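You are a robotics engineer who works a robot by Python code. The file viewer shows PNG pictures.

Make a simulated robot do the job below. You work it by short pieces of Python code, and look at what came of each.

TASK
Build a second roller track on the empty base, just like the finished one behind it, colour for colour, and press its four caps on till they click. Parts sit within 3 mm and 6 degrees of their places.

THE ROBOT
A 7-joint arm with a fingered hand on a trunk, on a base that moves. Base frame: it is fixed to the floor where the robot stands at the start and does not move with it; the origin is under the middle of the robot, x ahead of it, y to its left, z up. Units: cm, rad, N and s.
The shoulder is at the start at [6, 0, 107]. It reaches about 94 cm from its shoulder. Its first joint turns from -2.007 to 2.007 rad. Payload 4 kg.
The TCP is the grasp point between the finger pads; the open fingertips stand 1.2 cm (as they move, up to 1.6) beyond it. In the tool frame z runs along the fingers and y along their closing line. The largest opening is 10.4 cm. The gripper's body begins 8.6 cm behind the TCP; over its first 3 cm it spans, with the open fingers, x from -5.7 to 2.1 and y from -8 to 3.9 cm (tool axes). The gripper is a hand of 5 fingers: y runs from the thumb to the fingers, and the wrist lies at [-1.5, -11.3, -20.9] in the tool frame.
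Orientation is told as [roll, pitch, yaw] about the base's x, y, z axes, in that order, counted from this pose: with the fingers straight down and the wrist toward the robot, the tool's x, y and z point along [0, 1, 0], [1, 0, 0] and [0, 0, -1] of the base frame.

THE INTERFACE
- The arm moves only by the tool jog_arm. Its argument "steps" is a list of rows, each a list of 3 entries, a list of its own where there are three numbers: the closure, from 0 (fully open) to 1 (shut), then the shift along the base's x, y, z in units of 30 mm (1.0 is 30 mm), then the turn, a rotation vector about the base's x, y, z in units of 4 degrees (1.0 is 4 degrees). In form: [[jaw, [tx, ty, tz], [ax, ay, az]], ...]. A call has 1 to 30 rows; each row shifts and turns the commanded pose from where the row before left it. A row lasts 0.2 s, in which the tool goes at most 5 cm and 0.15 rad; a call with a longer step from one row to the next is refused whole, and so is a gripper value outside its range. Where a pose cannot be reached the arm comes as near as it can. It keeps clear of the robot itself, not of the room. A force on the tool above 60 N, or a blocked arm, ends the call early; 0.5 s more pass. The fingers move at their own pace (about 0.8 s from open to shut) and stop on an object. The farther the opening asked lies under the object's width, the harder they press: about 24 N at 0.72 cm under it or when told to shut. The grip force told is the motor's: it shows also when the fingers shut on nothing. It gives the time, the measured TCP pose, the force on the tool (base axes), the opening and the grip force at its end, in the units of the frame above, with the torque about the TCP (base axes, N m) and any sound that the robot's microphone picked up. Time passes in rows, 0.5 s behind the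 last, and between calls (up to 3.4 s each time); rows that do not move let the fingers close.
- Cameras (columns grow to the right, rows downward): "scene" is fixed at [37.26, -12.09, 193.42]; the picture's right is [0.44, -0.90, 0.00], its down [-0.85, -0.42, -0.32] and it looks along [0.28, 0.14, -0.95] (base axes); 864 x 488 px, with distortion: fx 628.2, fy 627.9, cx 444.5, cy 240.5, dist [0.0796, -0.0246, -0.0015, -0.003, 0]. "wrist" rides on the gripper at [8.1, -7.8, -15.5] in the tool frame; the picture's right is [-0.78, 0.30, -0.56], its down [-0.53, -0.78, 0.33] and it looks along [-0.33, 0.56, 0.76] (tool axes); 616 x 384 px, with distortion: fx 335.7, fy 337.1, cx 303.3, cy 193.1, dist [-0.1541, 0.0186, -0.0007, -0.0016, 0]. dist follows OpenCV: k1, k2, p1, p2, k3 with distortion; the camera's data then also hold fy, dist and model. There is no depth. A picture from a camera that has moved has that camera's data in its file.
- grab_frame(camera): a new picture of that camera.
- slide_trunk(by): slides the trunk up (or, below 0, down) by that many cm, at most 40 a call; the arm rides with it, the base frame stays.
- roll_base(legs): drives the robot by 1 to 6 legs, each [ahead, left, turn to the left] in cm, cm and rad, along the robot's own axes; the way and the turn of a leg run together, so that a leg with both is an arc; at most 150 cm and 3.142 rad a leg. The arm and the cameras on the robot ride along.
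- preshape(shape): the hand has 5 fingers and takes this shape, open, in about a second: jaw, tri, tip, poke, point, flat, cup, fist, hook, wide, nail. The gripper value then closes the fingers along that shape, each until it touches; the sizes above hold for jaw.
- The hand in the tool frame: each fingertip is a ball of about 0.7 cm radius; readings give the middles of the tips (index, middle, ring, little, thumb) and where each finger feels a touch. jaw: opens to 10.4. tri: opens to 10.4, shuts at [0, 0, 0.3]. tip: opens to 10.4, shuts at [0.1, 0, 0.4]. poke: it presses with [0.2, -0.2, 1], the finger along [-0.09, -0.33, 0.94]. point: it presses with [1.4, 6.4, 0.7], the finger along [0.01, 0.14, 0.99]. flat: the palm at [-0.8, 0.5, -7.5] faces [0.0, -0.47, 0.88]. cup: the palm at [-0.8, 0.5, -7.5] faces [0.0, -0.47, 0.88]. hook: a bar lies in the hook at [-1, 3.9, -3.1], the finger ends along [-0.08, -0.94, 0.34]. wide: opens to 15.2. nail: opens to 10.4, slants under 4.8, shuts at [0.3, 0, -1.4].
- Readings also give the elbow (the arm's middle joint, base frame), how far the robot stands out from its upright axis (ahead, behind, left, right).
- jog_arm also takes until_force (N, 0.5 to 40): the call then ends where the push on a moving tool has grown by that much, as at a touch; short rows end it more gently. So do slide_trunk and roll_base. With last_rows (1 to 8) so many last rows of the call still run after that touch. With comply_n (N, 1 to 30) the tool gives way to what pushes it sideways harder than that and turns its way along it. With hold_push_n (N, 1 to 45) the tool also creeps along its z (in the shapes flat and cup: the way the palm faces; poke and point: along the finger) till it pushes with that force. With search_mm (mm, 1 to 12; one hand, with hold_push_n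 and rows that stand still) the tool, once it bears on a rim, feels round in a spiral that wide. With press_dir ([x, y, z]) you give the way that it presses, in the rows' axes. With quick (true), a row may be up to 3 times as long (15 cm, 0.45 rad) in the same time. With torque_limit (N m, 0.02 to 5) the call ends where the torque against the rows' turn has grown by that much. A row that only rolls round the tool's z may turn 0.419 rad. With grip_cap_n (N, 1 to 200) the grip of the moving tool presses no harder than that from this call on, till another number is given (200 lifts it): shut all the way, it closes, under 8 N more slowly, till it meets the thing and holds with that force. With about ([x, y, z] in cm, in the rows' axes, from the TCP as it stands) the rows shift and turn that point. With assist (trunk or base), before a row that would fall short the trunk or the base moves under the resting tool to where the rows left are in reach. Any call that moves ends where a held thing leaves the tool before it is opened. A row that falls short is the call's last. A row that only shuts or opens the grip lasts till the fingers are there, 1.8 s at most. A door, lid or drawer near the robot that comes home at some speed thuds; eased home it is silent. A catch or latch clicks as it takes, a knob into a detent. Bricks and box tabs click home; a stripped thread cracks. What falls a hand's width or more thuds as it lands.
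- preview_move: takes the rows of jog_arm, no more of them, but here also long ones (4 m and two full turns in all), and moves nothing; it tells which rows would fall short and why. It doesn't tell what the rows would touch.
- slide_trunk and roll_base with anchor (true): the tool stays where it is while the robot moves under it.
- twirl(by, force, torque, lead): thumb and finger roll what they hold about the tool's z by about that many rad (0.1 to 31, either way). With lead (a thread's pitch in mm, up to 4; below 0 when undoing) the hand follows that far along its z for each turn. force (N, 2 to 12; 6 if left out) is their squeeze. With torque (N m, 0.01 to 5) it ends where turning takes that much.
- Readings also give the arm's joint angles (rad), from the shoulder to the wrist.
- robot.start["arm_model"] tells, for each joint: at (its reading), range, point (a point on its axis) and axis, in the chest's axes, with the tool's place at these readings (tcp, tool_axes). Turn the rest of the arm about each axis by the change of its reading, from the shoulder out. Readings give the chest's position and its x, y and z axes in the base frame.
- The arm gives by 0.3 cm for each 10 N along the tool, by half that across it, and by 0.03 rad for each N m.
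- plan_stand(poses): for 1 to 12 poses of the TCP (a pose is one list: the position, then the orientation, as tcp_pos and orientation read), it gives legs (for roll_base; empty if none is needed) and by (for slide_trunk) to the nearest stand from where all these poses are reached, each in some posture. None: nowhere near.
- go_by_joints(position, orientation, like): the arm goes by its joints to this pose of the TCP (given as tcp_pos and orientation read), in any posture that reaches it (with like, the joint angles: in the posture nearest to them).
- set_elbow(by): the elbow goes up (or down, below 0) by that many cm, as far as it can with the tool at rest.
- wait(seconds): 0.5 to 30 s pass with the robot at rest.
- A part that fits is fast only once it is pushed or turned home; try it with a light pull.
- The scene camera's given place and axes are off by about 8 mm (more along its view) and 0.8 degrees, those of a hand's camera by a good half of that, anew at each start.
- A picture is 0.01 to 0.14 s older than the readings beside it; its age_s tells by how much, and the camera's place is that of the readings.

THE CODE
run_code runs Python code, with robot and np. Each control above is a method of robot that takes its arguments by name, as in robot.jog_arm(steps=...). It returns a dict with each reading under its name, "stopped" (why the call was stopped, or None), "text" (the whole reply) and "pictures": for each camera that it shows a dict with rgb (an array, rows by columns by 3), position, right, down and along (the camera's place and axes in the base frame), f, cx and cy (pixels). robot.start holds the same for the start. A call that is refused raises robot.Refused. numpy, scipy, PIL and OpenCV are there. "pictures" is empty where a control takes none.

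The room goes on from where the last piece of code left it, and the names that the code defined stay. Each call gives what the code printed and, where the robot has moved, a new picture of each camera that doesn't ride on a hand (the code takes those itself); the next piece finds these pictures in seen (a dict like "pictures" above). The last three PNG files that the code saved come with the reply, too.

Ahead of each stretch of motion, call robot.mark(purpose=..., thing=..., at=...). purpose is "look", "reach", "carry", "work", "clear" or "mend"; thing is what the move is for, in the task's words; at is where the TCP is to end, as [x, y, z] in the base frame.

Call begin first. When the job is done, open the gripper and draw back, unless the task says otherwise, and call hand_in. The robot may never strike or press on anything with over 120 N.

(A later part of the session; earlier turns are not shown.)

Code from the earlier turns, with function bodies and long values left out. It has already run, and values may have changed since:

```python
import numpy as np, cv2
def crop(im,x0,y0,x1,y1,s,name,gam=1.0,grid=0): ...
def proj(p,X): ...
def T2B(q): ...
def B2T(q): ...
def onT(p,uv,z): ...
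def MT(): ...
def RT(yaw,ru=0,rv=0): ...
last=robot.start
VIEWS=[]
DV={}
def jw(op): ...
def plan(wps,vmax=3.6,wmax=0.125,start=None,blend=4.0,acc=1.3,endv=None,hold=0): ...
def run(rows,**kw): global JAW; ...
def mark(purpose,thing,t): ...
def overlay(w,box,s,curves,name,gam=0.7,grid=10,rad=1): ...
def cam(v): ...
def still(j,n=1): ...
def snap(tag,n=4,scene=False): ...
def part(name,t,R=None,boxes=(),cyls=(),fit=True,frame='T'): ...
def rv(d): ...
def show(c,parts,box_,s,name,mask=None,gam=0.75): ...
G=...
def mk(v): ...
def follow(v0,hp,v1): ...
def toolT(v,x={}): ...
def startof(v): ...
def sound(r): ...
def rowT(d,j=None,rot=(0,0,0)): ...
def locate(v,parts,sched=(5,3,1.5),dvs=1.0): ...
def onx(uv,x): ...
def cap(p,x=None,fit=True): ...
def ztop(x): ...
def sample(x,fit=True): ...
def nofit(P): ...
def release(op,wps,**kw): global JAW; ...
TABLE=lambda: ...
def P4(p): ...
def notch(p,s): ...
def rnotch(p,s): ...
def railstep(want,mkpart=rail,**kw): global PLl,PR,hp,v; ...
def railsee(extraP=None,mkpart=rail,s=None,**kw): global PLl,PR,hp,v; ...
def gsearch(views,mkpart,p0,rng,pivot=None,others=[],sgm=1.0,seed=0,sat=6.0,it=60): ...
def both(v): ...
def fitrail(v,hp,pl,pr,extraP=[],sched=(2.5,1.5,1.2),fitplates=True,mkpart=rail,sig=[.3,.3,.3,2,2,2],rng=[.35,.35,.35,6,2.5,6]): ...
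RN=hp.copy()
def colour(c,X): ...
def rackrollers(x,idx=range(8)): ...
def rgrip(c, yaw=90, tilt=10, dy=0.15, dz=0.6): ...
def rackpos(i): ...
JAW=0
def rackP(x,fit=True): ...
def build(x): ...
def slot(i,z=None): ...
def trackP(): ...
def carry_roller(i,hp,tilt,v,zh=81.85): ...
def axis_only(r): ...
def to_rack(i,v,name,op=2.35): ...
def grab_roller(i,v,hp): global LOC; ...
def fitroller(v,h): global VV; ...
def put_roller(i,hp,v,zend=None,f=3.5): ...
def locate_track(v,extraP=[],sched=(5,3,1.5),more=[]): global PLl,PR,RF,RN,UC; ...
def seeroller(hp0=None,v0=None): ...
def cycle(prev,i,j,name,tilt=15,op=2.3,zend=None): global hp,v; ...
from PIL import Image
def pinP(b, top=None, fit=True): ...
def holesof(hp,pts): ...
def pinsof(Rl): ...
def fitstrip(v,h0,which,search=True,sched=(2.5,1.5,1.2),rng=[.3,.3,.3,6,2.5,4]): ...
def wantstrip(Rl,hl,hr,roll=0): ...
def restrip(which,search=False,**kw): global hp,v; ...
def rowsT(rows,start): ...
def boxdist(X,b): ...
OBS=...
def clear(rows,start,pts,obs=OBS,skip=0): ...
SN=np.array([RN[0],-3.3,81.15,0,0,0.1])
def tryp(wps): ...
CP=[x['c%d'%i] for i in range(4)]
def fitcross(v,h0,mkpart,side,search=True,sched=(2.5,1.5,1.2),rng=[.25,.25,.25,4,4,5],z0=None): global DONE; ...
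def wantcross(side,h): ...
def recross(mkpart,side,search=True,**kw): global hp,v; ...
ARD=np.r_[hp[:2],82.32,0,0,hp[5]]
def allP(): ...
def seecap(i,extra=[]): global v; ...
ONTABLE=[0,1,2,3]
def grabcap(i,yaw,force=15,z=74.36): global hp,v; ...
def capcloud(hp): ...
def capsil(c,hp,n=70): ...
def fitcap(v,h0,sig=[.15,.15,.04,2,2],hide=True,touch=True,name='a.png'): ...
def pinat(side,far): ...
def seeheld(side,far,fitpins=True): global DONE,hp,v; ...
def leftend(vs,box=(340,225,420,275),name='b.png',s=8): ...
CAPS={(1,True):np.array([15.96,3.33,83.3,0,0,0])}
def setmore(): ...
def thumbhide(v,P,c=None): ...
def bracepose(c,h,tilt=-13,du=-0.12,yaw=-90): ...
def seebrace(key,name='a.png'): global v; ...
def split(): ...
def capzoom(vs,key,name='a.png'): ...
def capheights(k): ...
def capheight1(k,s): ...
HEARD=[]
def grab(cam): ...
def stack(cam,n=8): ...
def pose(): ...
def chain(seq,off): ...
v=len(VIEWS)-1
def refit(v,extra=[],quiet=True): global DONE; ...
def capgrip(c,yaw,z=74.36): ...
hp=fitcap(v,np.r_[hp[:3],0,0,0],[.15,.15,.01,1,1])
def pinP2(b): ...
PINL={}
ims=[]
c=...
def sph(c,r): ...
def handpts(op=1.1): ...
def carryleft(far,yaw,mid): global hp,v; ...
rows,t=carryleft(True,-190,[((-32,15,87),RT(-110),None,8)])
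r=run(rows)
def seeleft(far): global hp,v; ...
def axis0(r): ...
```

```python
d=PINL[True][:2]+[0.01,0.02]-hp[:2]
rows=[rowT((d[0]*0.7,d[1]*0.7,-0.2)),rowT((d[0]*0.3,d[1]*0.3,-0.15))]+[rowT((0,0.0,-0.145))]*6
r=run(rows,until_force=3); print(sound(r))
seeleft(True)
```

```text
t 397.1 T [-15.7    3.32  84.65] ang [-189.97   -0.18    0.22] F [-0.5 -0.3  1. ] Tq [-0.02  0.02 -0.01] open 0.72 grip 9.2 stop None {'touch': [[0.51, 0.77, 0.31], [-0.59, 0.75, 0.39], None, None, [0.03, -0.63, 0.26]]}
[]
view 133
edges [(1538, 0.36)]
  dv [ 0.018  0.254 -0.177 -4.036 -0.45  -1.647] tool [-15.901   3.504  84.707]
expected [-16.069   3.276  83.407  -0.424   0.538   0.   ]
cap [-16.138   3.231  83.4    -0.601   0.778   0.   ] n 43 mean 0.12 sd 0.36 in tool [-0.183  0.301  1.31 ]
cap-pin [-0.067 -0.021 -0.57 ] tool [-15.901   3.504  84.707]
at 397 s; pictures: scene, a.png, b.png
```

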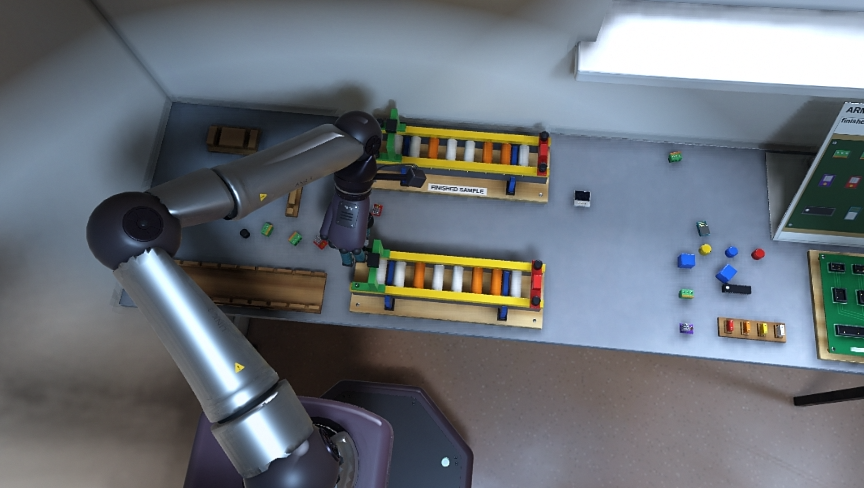

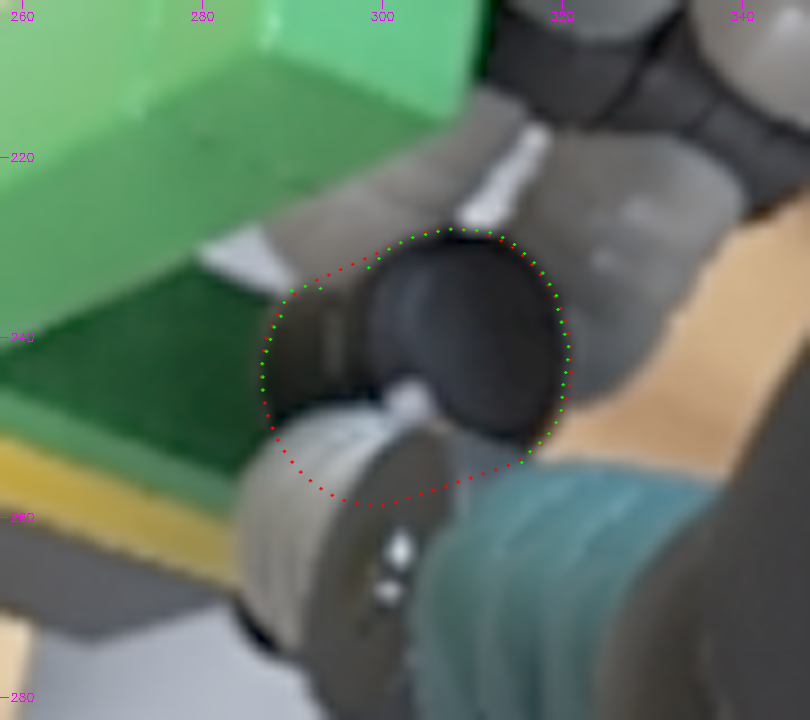

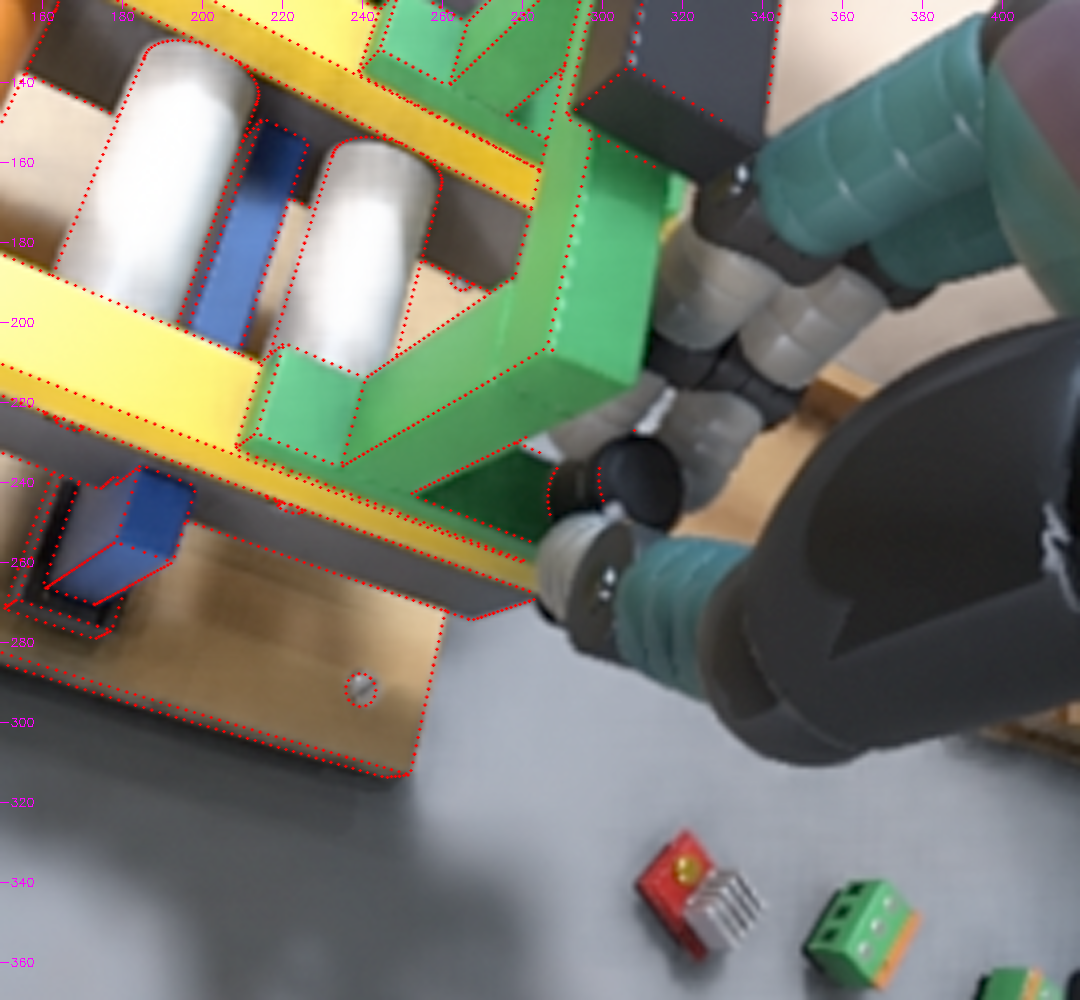

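```python
def presscap(far,f=10.5):
    global v,JAW
    p,R=toolT(v); c0=PINL[far]; t=np.r_[c0[:2]+[-0.05,0],86.0]-R@np.array([-0.12,0.23,0]); d=t-p
    mark('work','black cap',t+[0.25,0,-0.75])
    rows=still(jw(1.9),1)+[rowT(d*0.35,jw(1.9)),rowT(d*0.45,jw(1.9)),rowT(d*0.2,jw(1.2)),rowT((0,0,0),1.0)]
    r=run(rows,grip_cap_n=12); print(sound(r),r['fingertips'])
    snap('pre',4,True); v=len(VIEWS)-1; locate(v,allP()+sample(G)+[rackP(G)])
    h=fitcap(v,np.r_[c0[:2],83.3,0,0,0],[.02,.02,.2,1,1]); p,R=toolT(v); return h
h=presscap(True)
```

```text
t 400.2 T [-15.81   3.35  85.83] ang [-189.98   -0.2     0.19] F [-0.1 -0.7 -0.4] Tq [-0.02  0.01  0.02] open 0.0 grip 8.0 stop None {}
[] [[0.94, 0.27, 0.43], [-0.84, 0.27, 0.34], [-2.46, -0.68, -5.83], [-3.66, -0.76, -6.49], [-0.11, -0.43, 0.22]]
view 134
edges [(1460, 0.55)]
  dv [ 0.078  0.046 -0.171 -0.631  1.245  3.   ] tool [-16.012   3.424  85.963]
cap [-16.084   3.266  83.369  -0.103  -0.027   0.   ] n 22 mean 0.11 sd 0.24 in tool [-0.037  0.16   2.595]
at 400 s; pictures: scene, a.png
```

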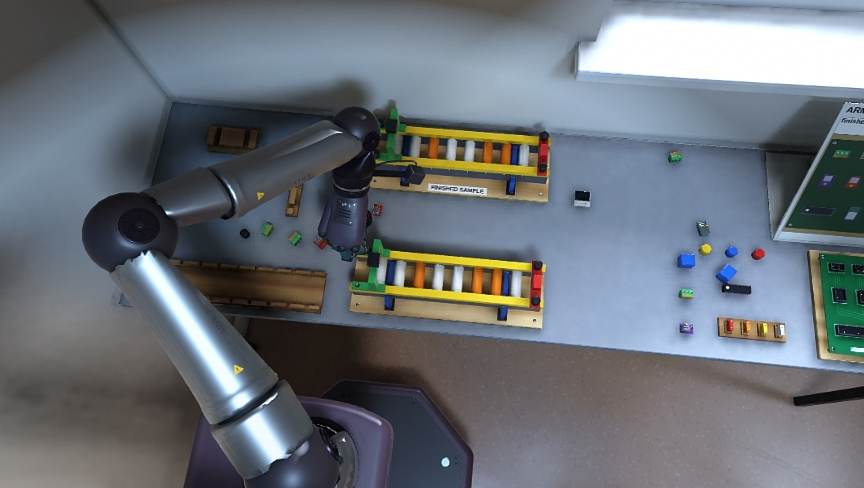

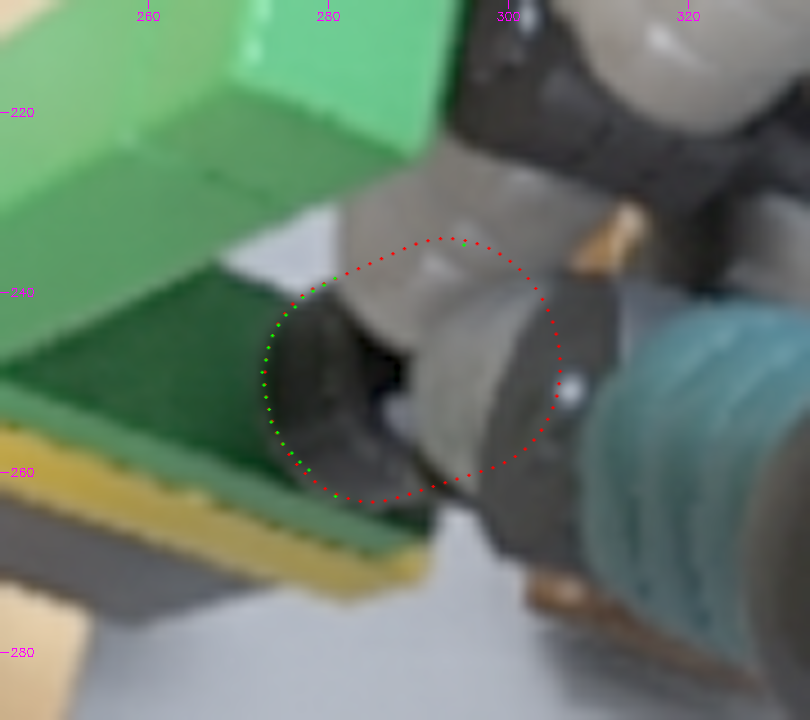

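```python
def rightend(vs,name='b.png'): leftend(vs,box=(480,250,560,325),name=name,s=7)
vb=v
r=run([rowT((0,0.03,-0.15))]+[rowT((0.03,0,-0.11))]*7+still(1.0,2),until_force=11); print(sound(r))
snap('press',4,True); v=len(VIEWS)-1; rightend([vb,v]); crop(VIEWS[v],240,190,360,300,7,'a.png',0.6); print(HEARD)
```

```text
t 402.4 T [-15.71   3.33  85.65] ang [-190.01   -0.13    0.27] F [-0.9  0.   5.4] Tq [0.03 0.04 0.  ] open 0.0 grip 7.6 stop stopped in row 9: the force on the tool changed by as much as was asked; the commanded pose now lies on the row's line, as far along as the tool got {'heard': 'snap'}
['heard: snap', "stopped in row 9: the force on the tool changed by as much as was asked; the commanded pose now lies on the row's line, as far along as the tool got"]
view 135
[]
at 402 s; pictures: scene, b.png, a.png
```

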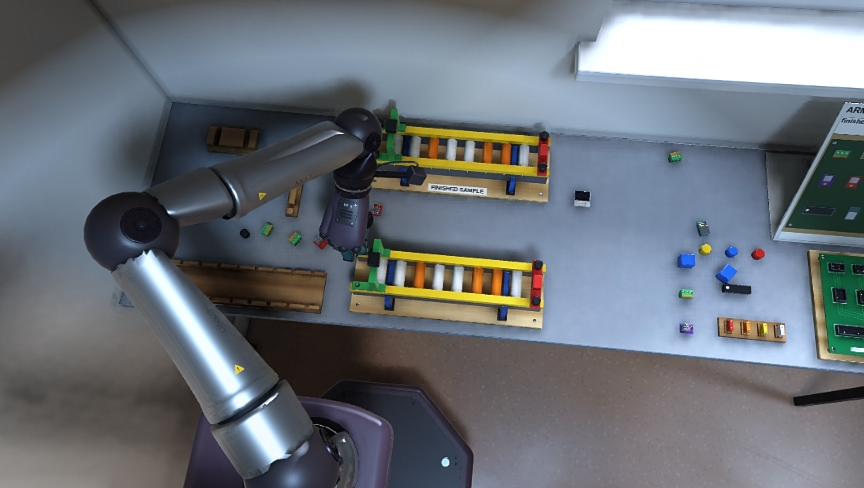

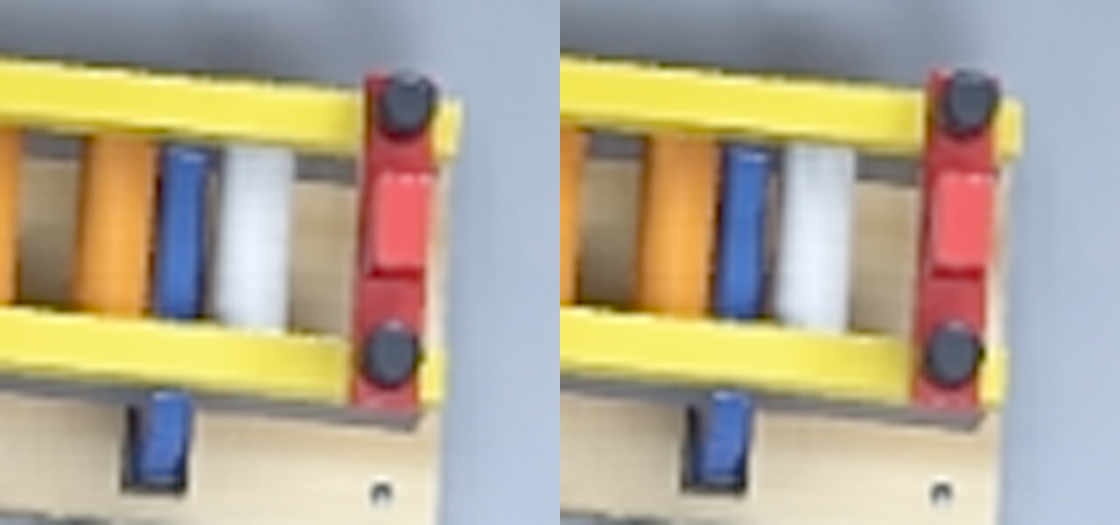

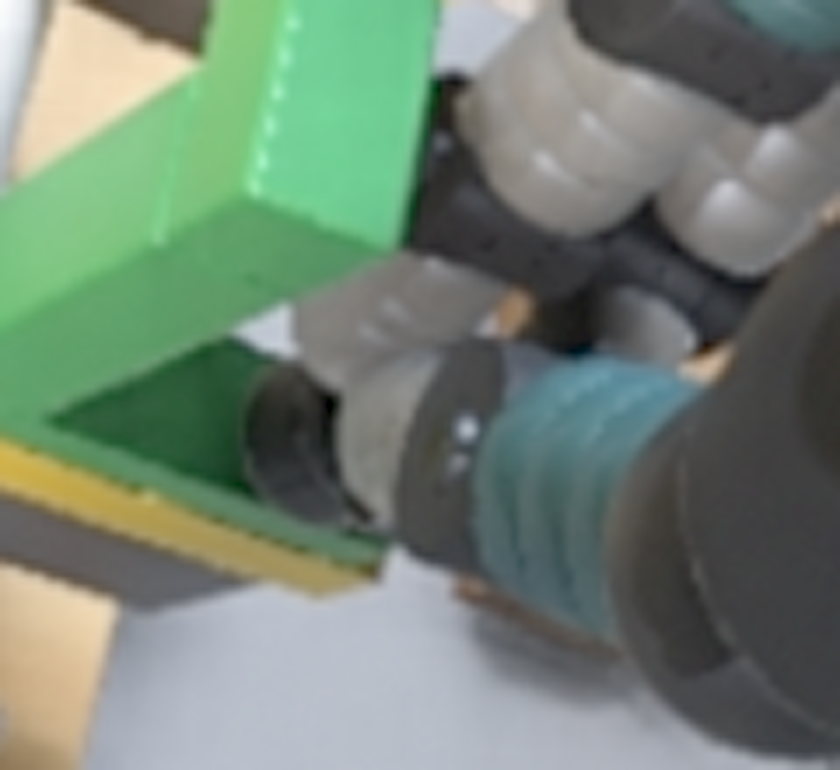

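```python
CAPS[(0,True)]=np.array([-16.05,3.27,83.16,0,0,0]); setmore()
DV[v]=DV[134].copy(); p,R=toolT(v); t,Rg=capgrip(CP[2],-160)
mark('clear','black cap',(p[0]-3,p[1],87.3))
wps=[((p[0]-0.3,p[1],87.6),RT(-190),None,1.0),((-24,4.6,87.3),RT(-184),jw(2.0),5),((t[0],t[1],83),Rg,jw(2.6),4.5),(t+[0,0,2.2],Rg,jw(2.6))]
rows=plan(wps,start=startof(v),acc=1.0); print(len(rows)); clear(rows,startof(v),handpts(),{k:OBS[k] for k in('abar','ablock','rack')})
txt=robot.preview_move(steps=rows)['text'].split('\nfingertips')[0]; print(txt)
if 'every row' in txt:
    mark('reach','black cap',t); r=run(rows); print(sound(r),'elbow',B2T(last['elbow']),last['joint angles']); c=seecap(2,[rackP(G)])
    show(cam(v),allP()+[rackP(G),cap(c)],(0,0,616,384),2,'b.png',mk(v),0.8)
```

```text
14
  abar     1.11 at row 0.2 [-15.9   3.4  85.9]
  ablock   0.80 at row 0.2 [-15.9   3.4  85.9]
  rack     4.55 at row 14.0 [-41.4   7.8  76.6]
every row is in reach
t 405.7 T [-41.14   7.84  76.28] ang [-160.1     0.09   -0.1 ] F [0.3 0.3 0.2] Tq [ 0.02 -0.01 -0.02] open 2.46 grip 0.0 stop None {}
[] elbow [-43.929 -13.237 113.09 ] [-0.934, 1.396, -0.895, 1.051, 0.869, 1.73, 2.896]
view 136
edges [(145, 0.54)]
   c [-41.377   7.617  73.027  -0.      0.      0.   ] +- [0.032 0.024 0.001 0.001 0.001 0.001]
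tool [-41.271   7.842  76.39 ]
at 406 s; pictures: scene, a.png, b.png
```

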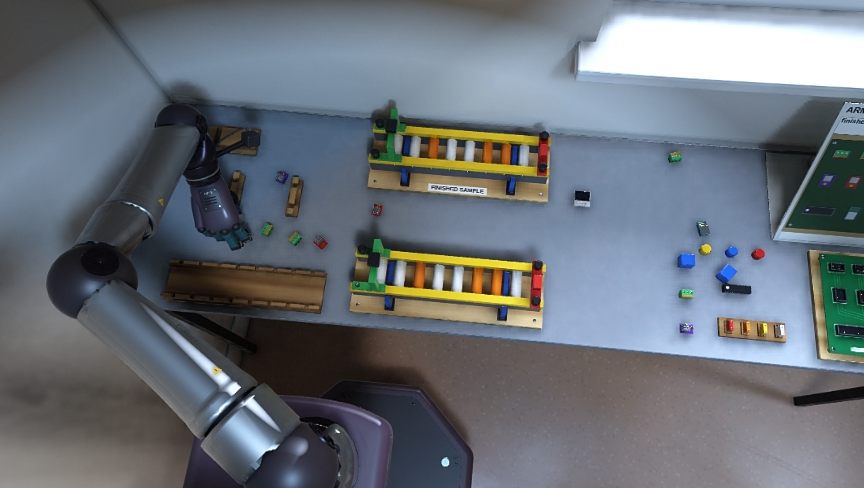

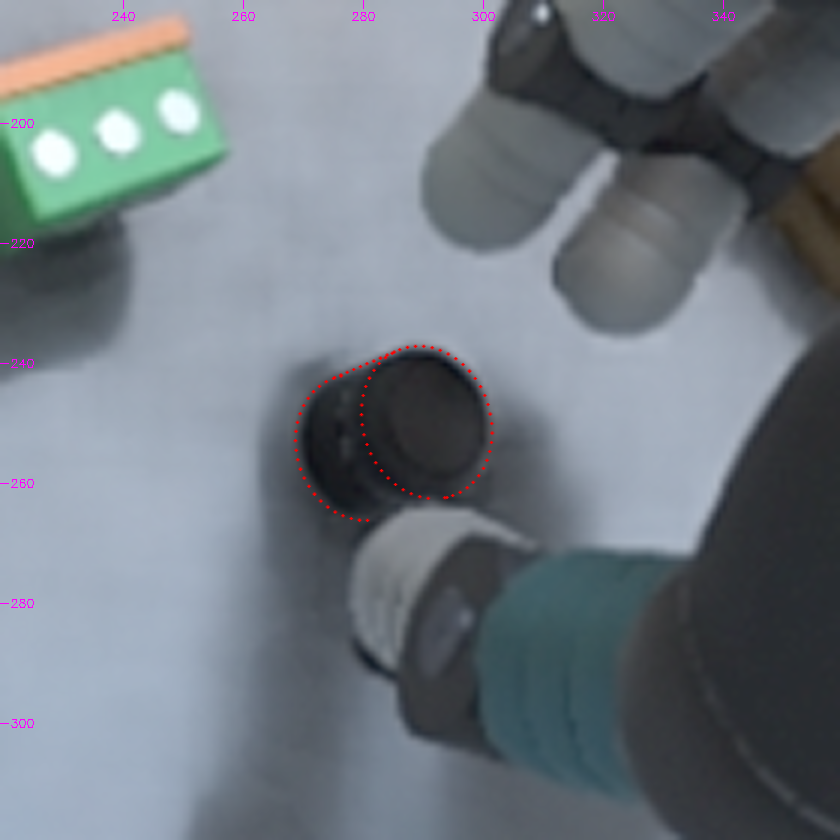

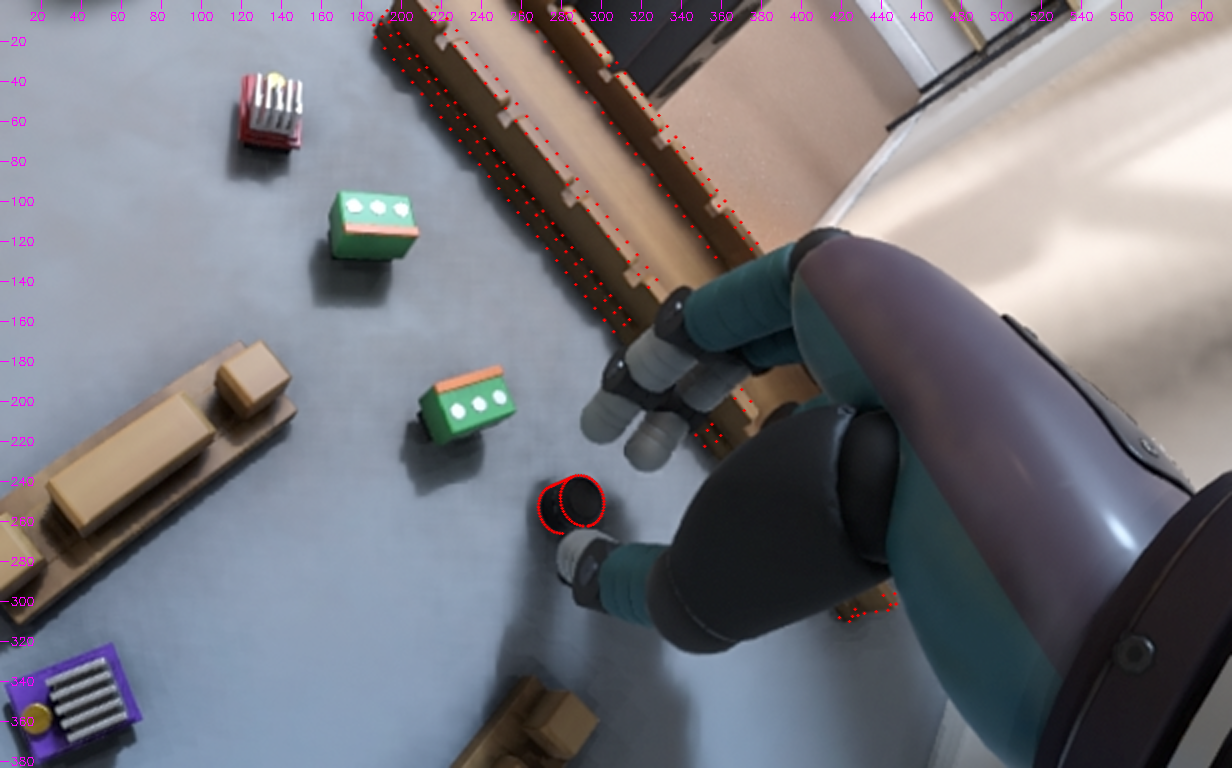

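```python
CP[2]=c; grabcap(2,-157,force=11,z=74.37)
assert 2 not in ONTABLE and sum(t is not None for t in last['touch'])==3
hp=fitcap(v,np.r_[hp[:3],0,0,0],[.15,.15,.01,1,1])
refit(136) if False else None
OBS['capFL']=(-16.85,-15.25,2.5,4.05,83,84.65)
rows,t=carryleft(False,-164,[((-29,0,87),RT(-161),None,7)])
clear(rows,startof(v),handpts(),{k:OBS[k] for k in('capFL',)})
print(robot.preview_move(steps=rows)['text'].split('\nfingertips')[0])
```

```text
t 407.1 T [-41.19   7.72  74.29] ang [-156.88   -0.12    0.22] F [ 0.3 -0.2 -0.4] Tq [-0.01  0.01  0.02] open 2.38 grip 0.0 stop None {}
view 137
edges [(45, 0.61)]
  dv [-0.076  0.016 -0.027  0.177  1.01  -0.235] tool [-41.318   7.714  74.241]
[-0.048  0.081  0.129]
t 408.6 T [-41.32   7.8   74.42] ang [-156.88   -0.17    0.18] F [-1.  -0.1 -0.5] Tq [ 0.01  0.02 -0.02] open 0.77 grip 11.2 stop None {'touch': [[0.54, 0.87, 0.42], [-0.65, 0.65, 0.39], None, None, [-0.04, -0.66, 0.27]]}
view 138
edges [(8, 0.33)]
   hp [-41.515   7.467  73.028   0.048  -0.193   0.   ] +- [0.085 0.095 0.02  1.973 1.947 0.001]
  dv [-0.029  0.001 -0.002  0.022  0.467 -0.07 ] touch [] tool [-41.453   7.699  74.493]
cap in tool [-0.144  0.188  1.465]
[[0.9, 1.09, 0.5], [-0.85, 1.06, 0.39], [-2.54, -0.68, -5.97], [-3.55, -0.79, -6.54], [0.0, -1.08, 0.29]]
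cap [-41.511   7.455  73.028   0.024   0.02    0.   ] n 39 mean 0.14 sd 0.43 in tool [-0.146  0.201  1.466]
15 [-16.252  -3.082  85.916]
  abar     0.81 at row 15.0 [-16.3  -3.1  85.9]
  ablock   1.86 at row 15.0 [-16.3  -3.1  85.9]
  pinsL    0.40 at row 15.0 [-16.3  -3.1  85.9]
  sarch    17.84 at row 9.5 [-25.4  -1.1  86.9]
  sample2  18.23 at row 0.2 [-41.4   7.7  74.6]
  wall     15.77 at row 0.2 [-41.4   7.7  74.6]
  capFL    3.45 at row 15.0 [-16.3  -3.1  85.9]
every row is in reach
at 409 s; pictures: scene, a.png
```

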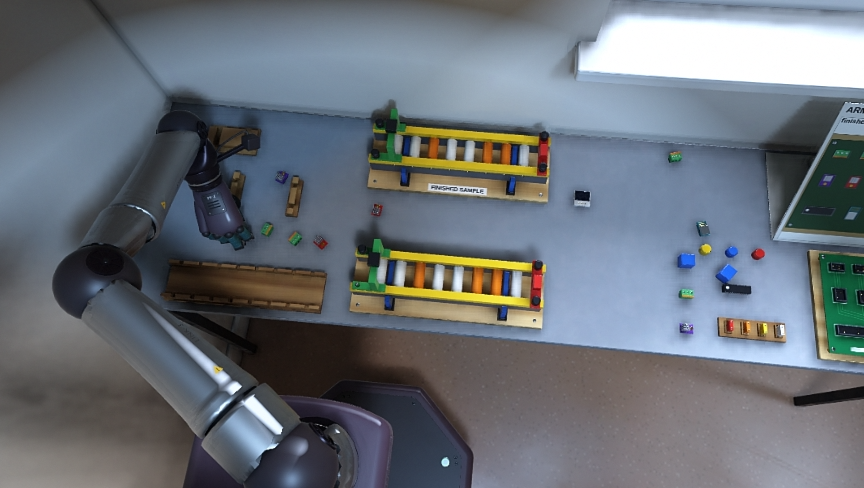

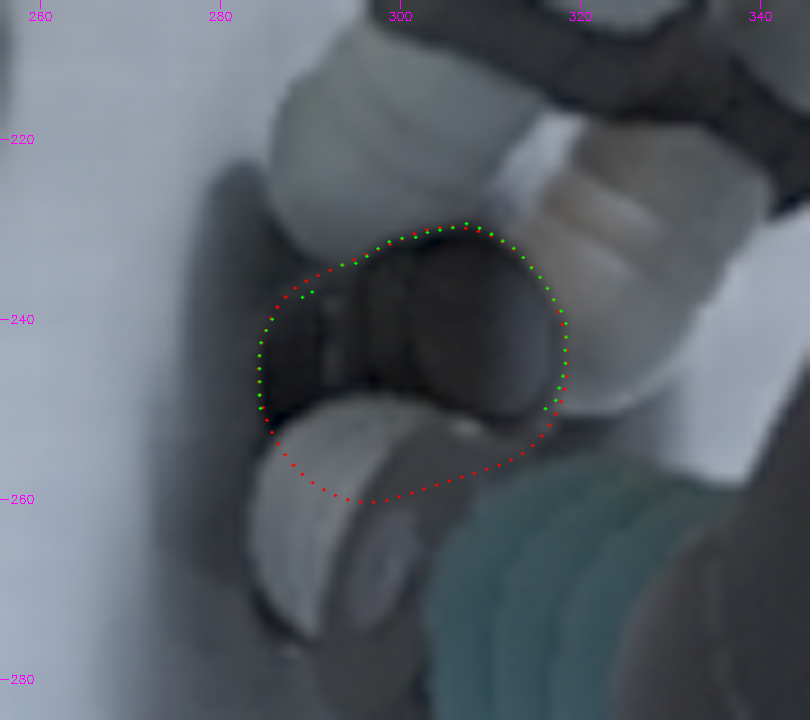

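```python
mark('carry','black cap',t+[0.25,0,-1.15]); r=run(rows); print(sound(r))
seeleft(False)
```

```text
t 412.1 T [-16.05  -2.91  85.85] ang [-164.07    0.02    0.28] F [-0.6 -0.3  0.8] Tq [0.05 0.04 0.  ] open 0.78 grip 11.2 stop None {'touch': [[0.56, 0.74, 0.39], [-0.61, 0.7, 0.33], None, None, [-0.09, -0.7, 0.29]]}
[]
view 139
edges [(1613, 0.61)]
  dv [ 0.075  0.188 -0.085 -2.903  4.961  1.767] tool [-16.221  -2.879  85.917]
expected [-16.308  -3.109  84.452   0.228  -0.007   0.   ]
cap [-16.37   -3.1    84.443   0.703  -0.075   0.   ] n 42 mean 0.23 sd 0.49 in tool [-0.202  0.175  1.475]
cap-pin [-0.283  0.215  0.473] tool [-16.221  -2.879  85.917]
at 412 s; pictures: scene, a.png, b.png
```

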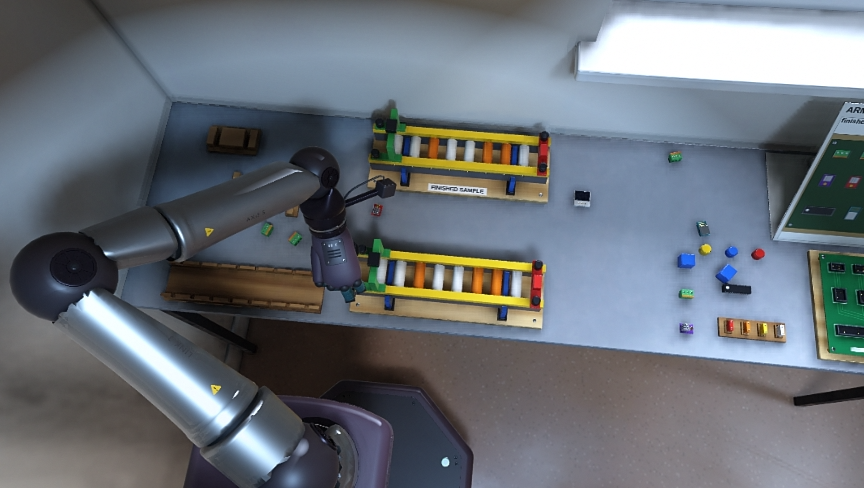

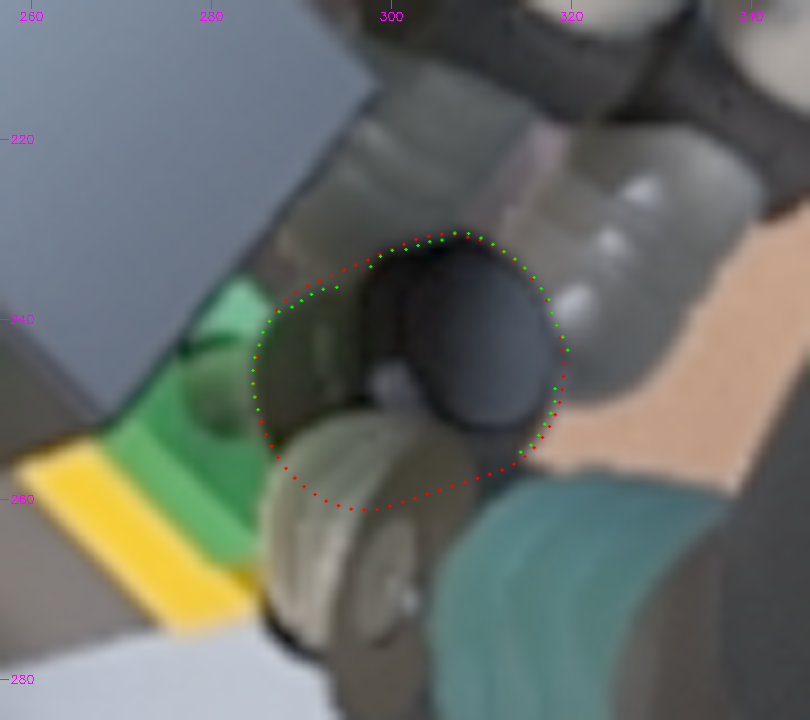

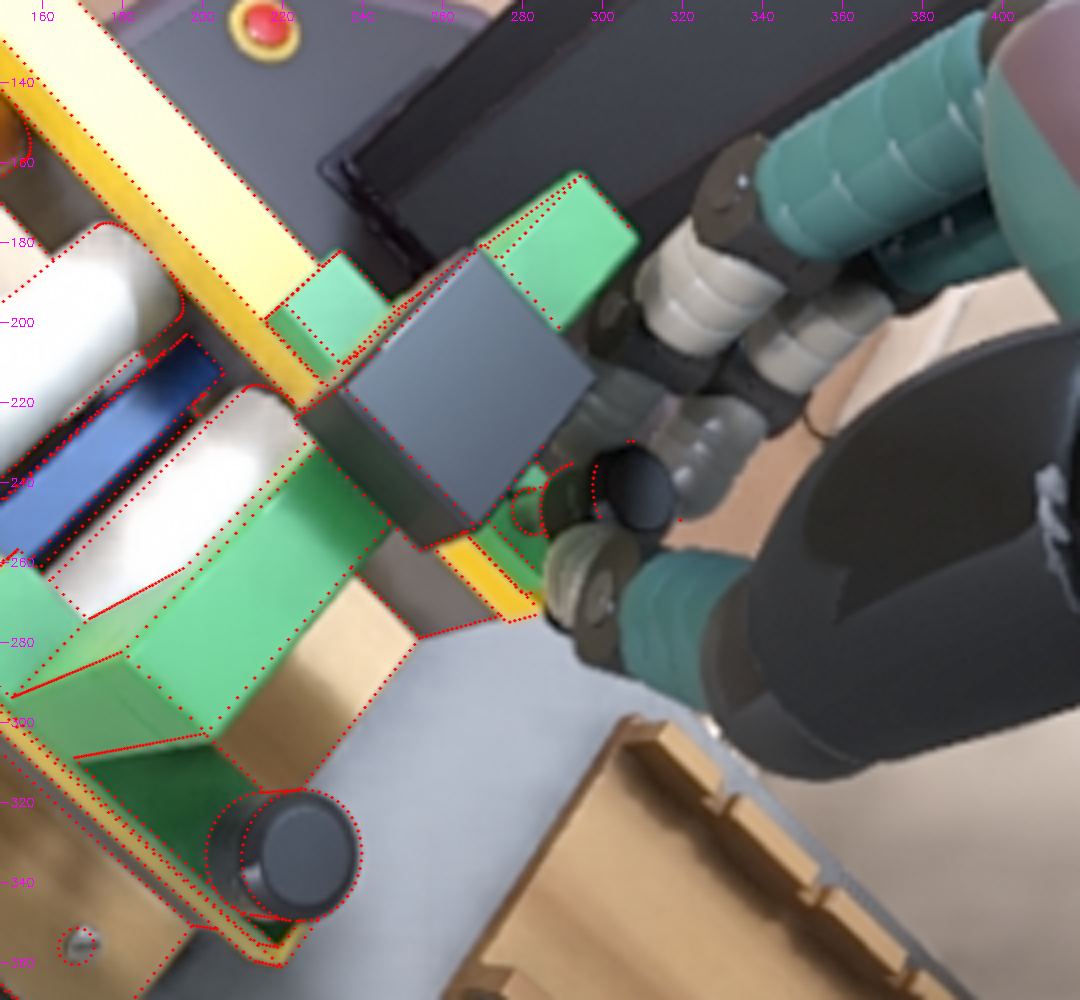

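```python
print(pinsof(RN)[0]); hold=hp.copy(); p0,R0_=toolT(v); loc=R0_.T@(hp[:3]-p0)
refit(v,nofit([cap(hp)]),quiet=False); refit(v,nofit([cap(hp)]),quiet=True)
p,R=toolT(v); hp=fitcap(v,np.r_[p+R@loc,0,0,0],[.1,.1,.05,1,1])
print('tool',p,'pin by rail',pinsof(RN)[0],'arch hole',holesof(ARD,[(0,-3.3,0)])[0],'strip hole',holesof(SN,[(-16,0,0)])[0],'old',PINL[False])
show(cam(v),allP()+[pinP2(PINL[False]),cap(hp)],(255,215,335,285),12,'b.png',None,0.6)
```

```text
[-16.075  -3.298  83.974]
edges [(1259, 0.28), (1178, 0.32)]
   rf [-0.039  3.312 77.361  1.034  0.043  0.052] +- [0.04  0.009 0.01  0.587 0.02  0.04 ]
   rn [-0.08  -3.273 77.37  -0.104  0.02  -0.015] +- [0.016 0.012 0.01  0.475 0.02  0.041]
   sf [ 0.061  3.349 81.144  0.132  0.001 -0.001] +- [0.025 0.01  0.01  0.095 0.01  0.041]
   sn [ 0.042 -3.273 81.149 -0.133 -0.001  0.004] +- [0.028 0.012 0.01  0.097 0.01  0.046]
   ar [-15.988   0.08   82.325   0.33    0.133  -0.045] +- [0.01  0.011 0.017 0.079 0.078 0.068]
   rb [15.961 -0.027 82.321  0.028 -0.066 -0.386] +- [0.034 0.055 0.02  0.199 0.2   0.5  ]
cap [-16.331  -3.105  84.408   0.07    0.007   0.   ] n 41 mean 0.20 sd 0.47 in tool [-0.208  0.187  1.483]
tool [-16.183  -2.869  85.891] pin by rail [-16.072  -3.251  83.968] arch hole [-15.987  -3.212  82.312] strip hole [-15.941  -3.266  81.149] old [-16.086  -3.315  83.97 ]
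at 412 s; pictures: a.png, b.png
```

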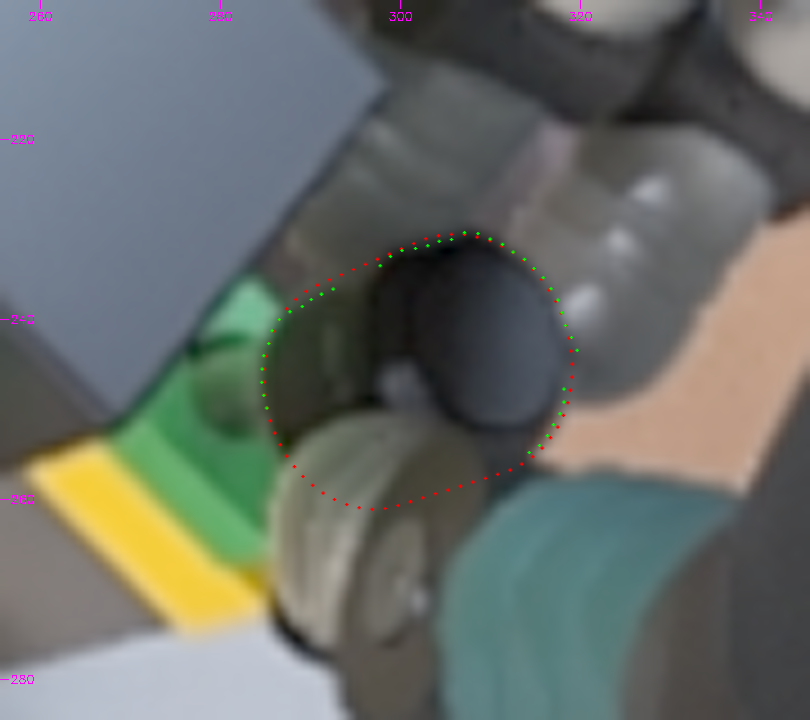

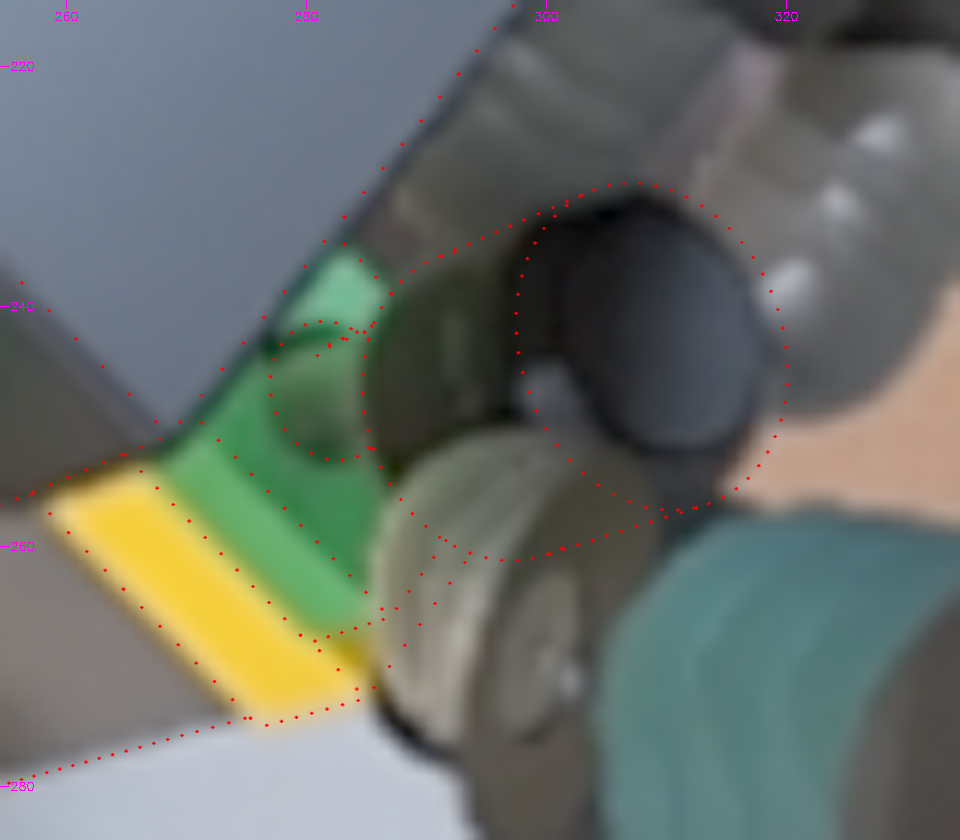

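```python
PINL[False]=np.array([-16.045,-3.26,83.97]); d=PINL[False][:2]-hp[:2]
rows=[rowT((d[0]*0.7,d[1]*0.7,-0.12)),rowT((d[0]*0.3,d[1]*0.3,-0.1))]+[rowT((0,0.0,-0.135))]*6
r=run(rows,until_force=3); print(sound(r))
seeleft(False)
```

```text
t 414.0 T [-15.79  -3.08  85.3 ] ang [-164.05    0.04    0.24] F [-0.1 -0.7 -0.4] Tq [-0.01 -0.02  0.  ] open 0.85 grip 11.2 stop stopped in row 7: the force on the tool changed by as much as was asked; the commanded pose now lies on the row's line, as far along as the tool got {'touch': [[0.57, 0.67, 0.38], [-0.6, 0.7, 0.45], None, None, [-0.15, -0.72, 0.32]]}
["stopped in row 7: the force on the tool changed by as much as was asked; the commanded pose now lies on the row's line, as far along as the tool got"]
view 140
edges [(1546, 0.37)]
  dv [-0.048  0.067 -0.214 -2.134  3.571  1.109] tool [-15.913  -3.017  85.361]
expected [-16.062  -3.252  83.878   0.108   0.077   0.   ]
cap [-16.087  -3.278  83.864  -0.088   1.026   0.   ] n 30 mean 0.25 sd 0.47 in tool [-0.239  0.206  1.497]
cap-pin [-0.042 -0.018 -0.106] tool [-15.913  -3.017  85.361]
at 414 s; pictures: scene, a.png, b.png
```

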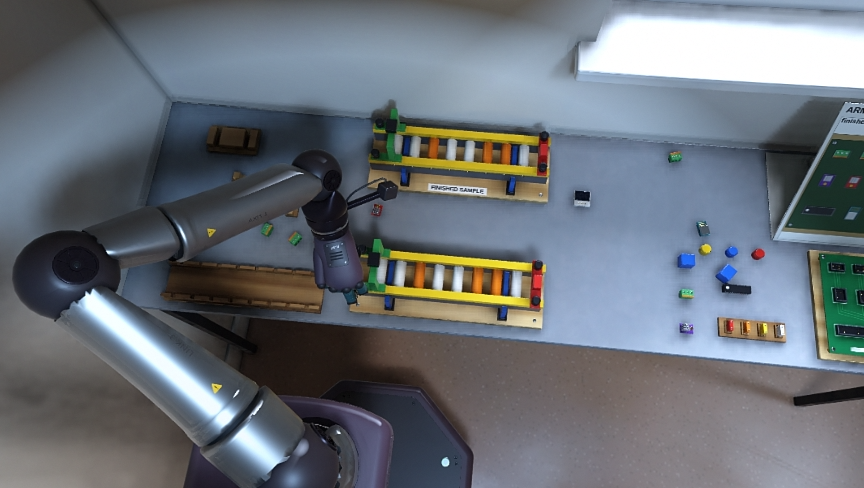

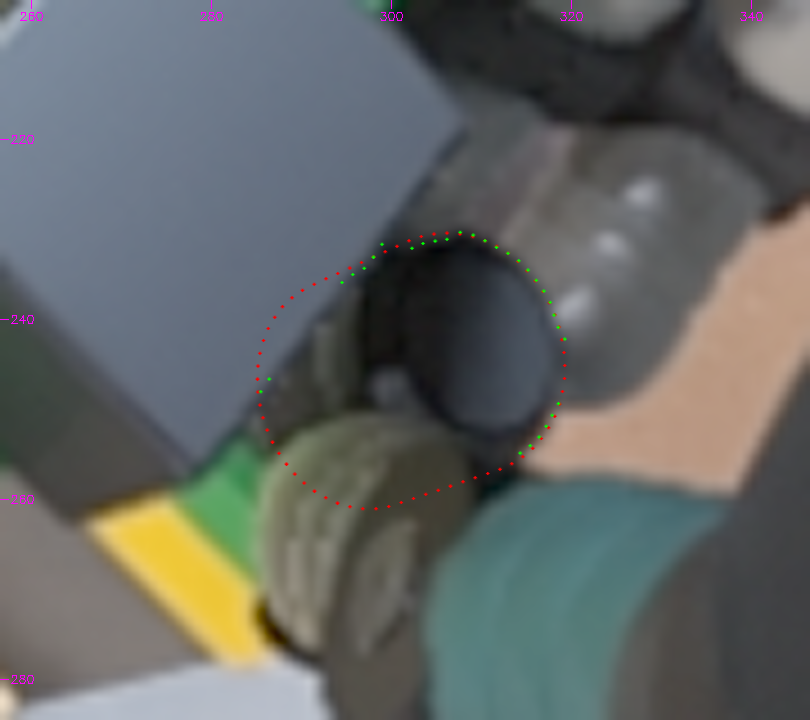

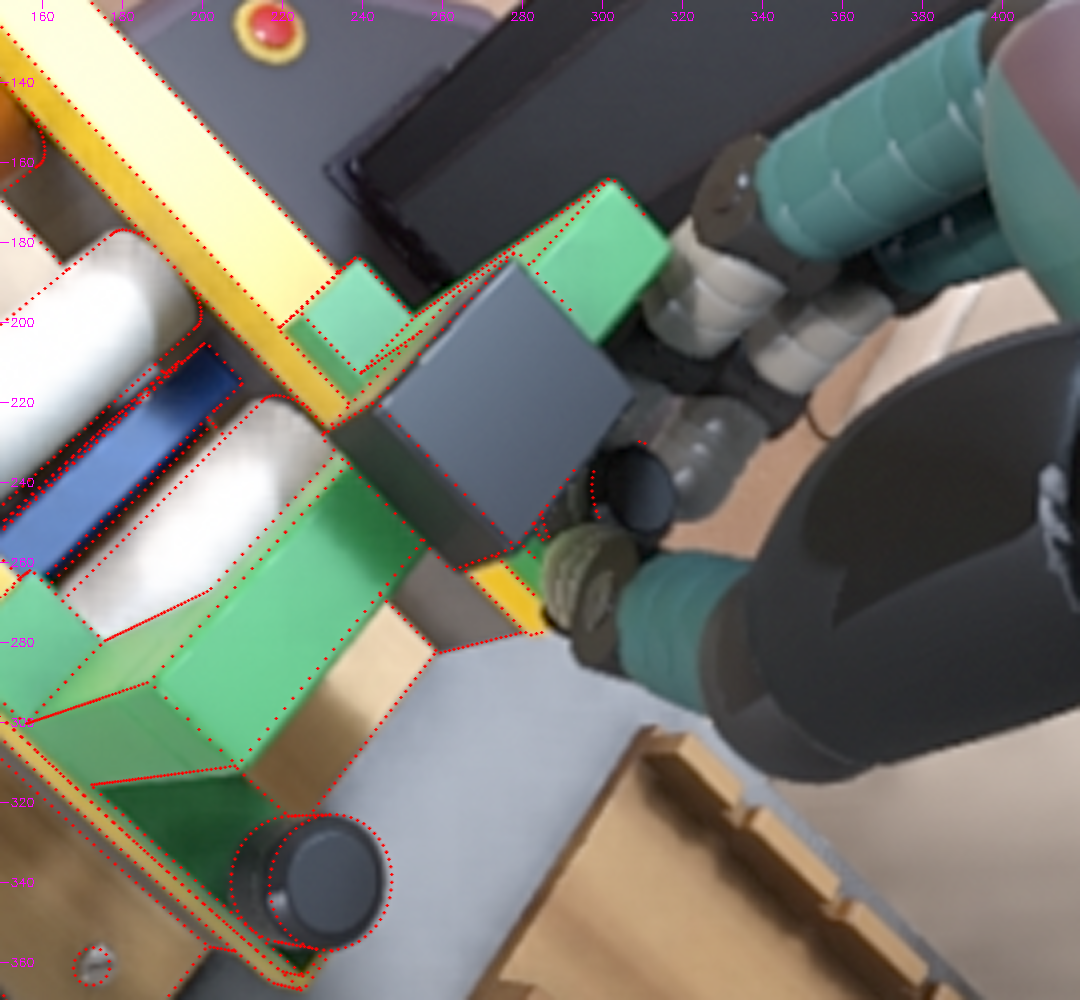

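```python
c=cam(139); x0,y0=270,235; s=28
im=c['rgb'][y0:y0+26,x0:x0+26].astype(np.float32); im=cv2.resize(im,None,fx=s,fy=s,interpolation=cv2.INTER_CUBIC)
red=np.clip((im[...,0]-20)/90,0,1); A=(np.dstack([red]*3)*255).astype(np.uint8).copy(); B=np.clip(im*1.5,0,255).astype(np.uint8).copy()
def circ(img,cen,r,col):
    a=np.linspace(0,2*np.pi,40); uv=proj(c,T2B(np.c_[cen[0]+r*np.cos(a),cen[1]+r*np.sin(a),cen[2]+0*a]))
    for q in uv: cv2.circle(img,(int((q[0]-x0+.5)*s),int((q[1]-y0+.5)*s)),2,col,-1)
hA=holesof(ARD,[(0,-3.3,G['ft'])])[0]
for img in(A,B):
    circ(img,hA,G['hr'],(255,0,0)); circ(img,(-16.086,-3.315,83.15),.28,(0,0,255)); circ(img,(-16.03,-3.195,83.15),.28,(255,255,0))
Image.fromarray(np.hstack([A,B])).save('a.png')
Image.fromarray(np.hstack([crop(VIEWS[k],275,215,335,275,10,None,0.5,10) for k in (132,139,140)])).save('b.png')
h=fitcap(139,[-15.98,3.33,83.16,0,0,0],[.1,.1,.02,1,1],hide=False,name='c.png'); print(holesof(ARD,[(0,3.3,0)]))
```

```text
cap [-16.014   3.304  83.167   1.006  -0.806   0.   ] n 60 mean -0.06 sd 0.40 in tool [ 1.885 -5.876  2.732]
[[-15.985   3.387  82.354]]
at 414 s; pictures: a.png, b.png, c.png
```

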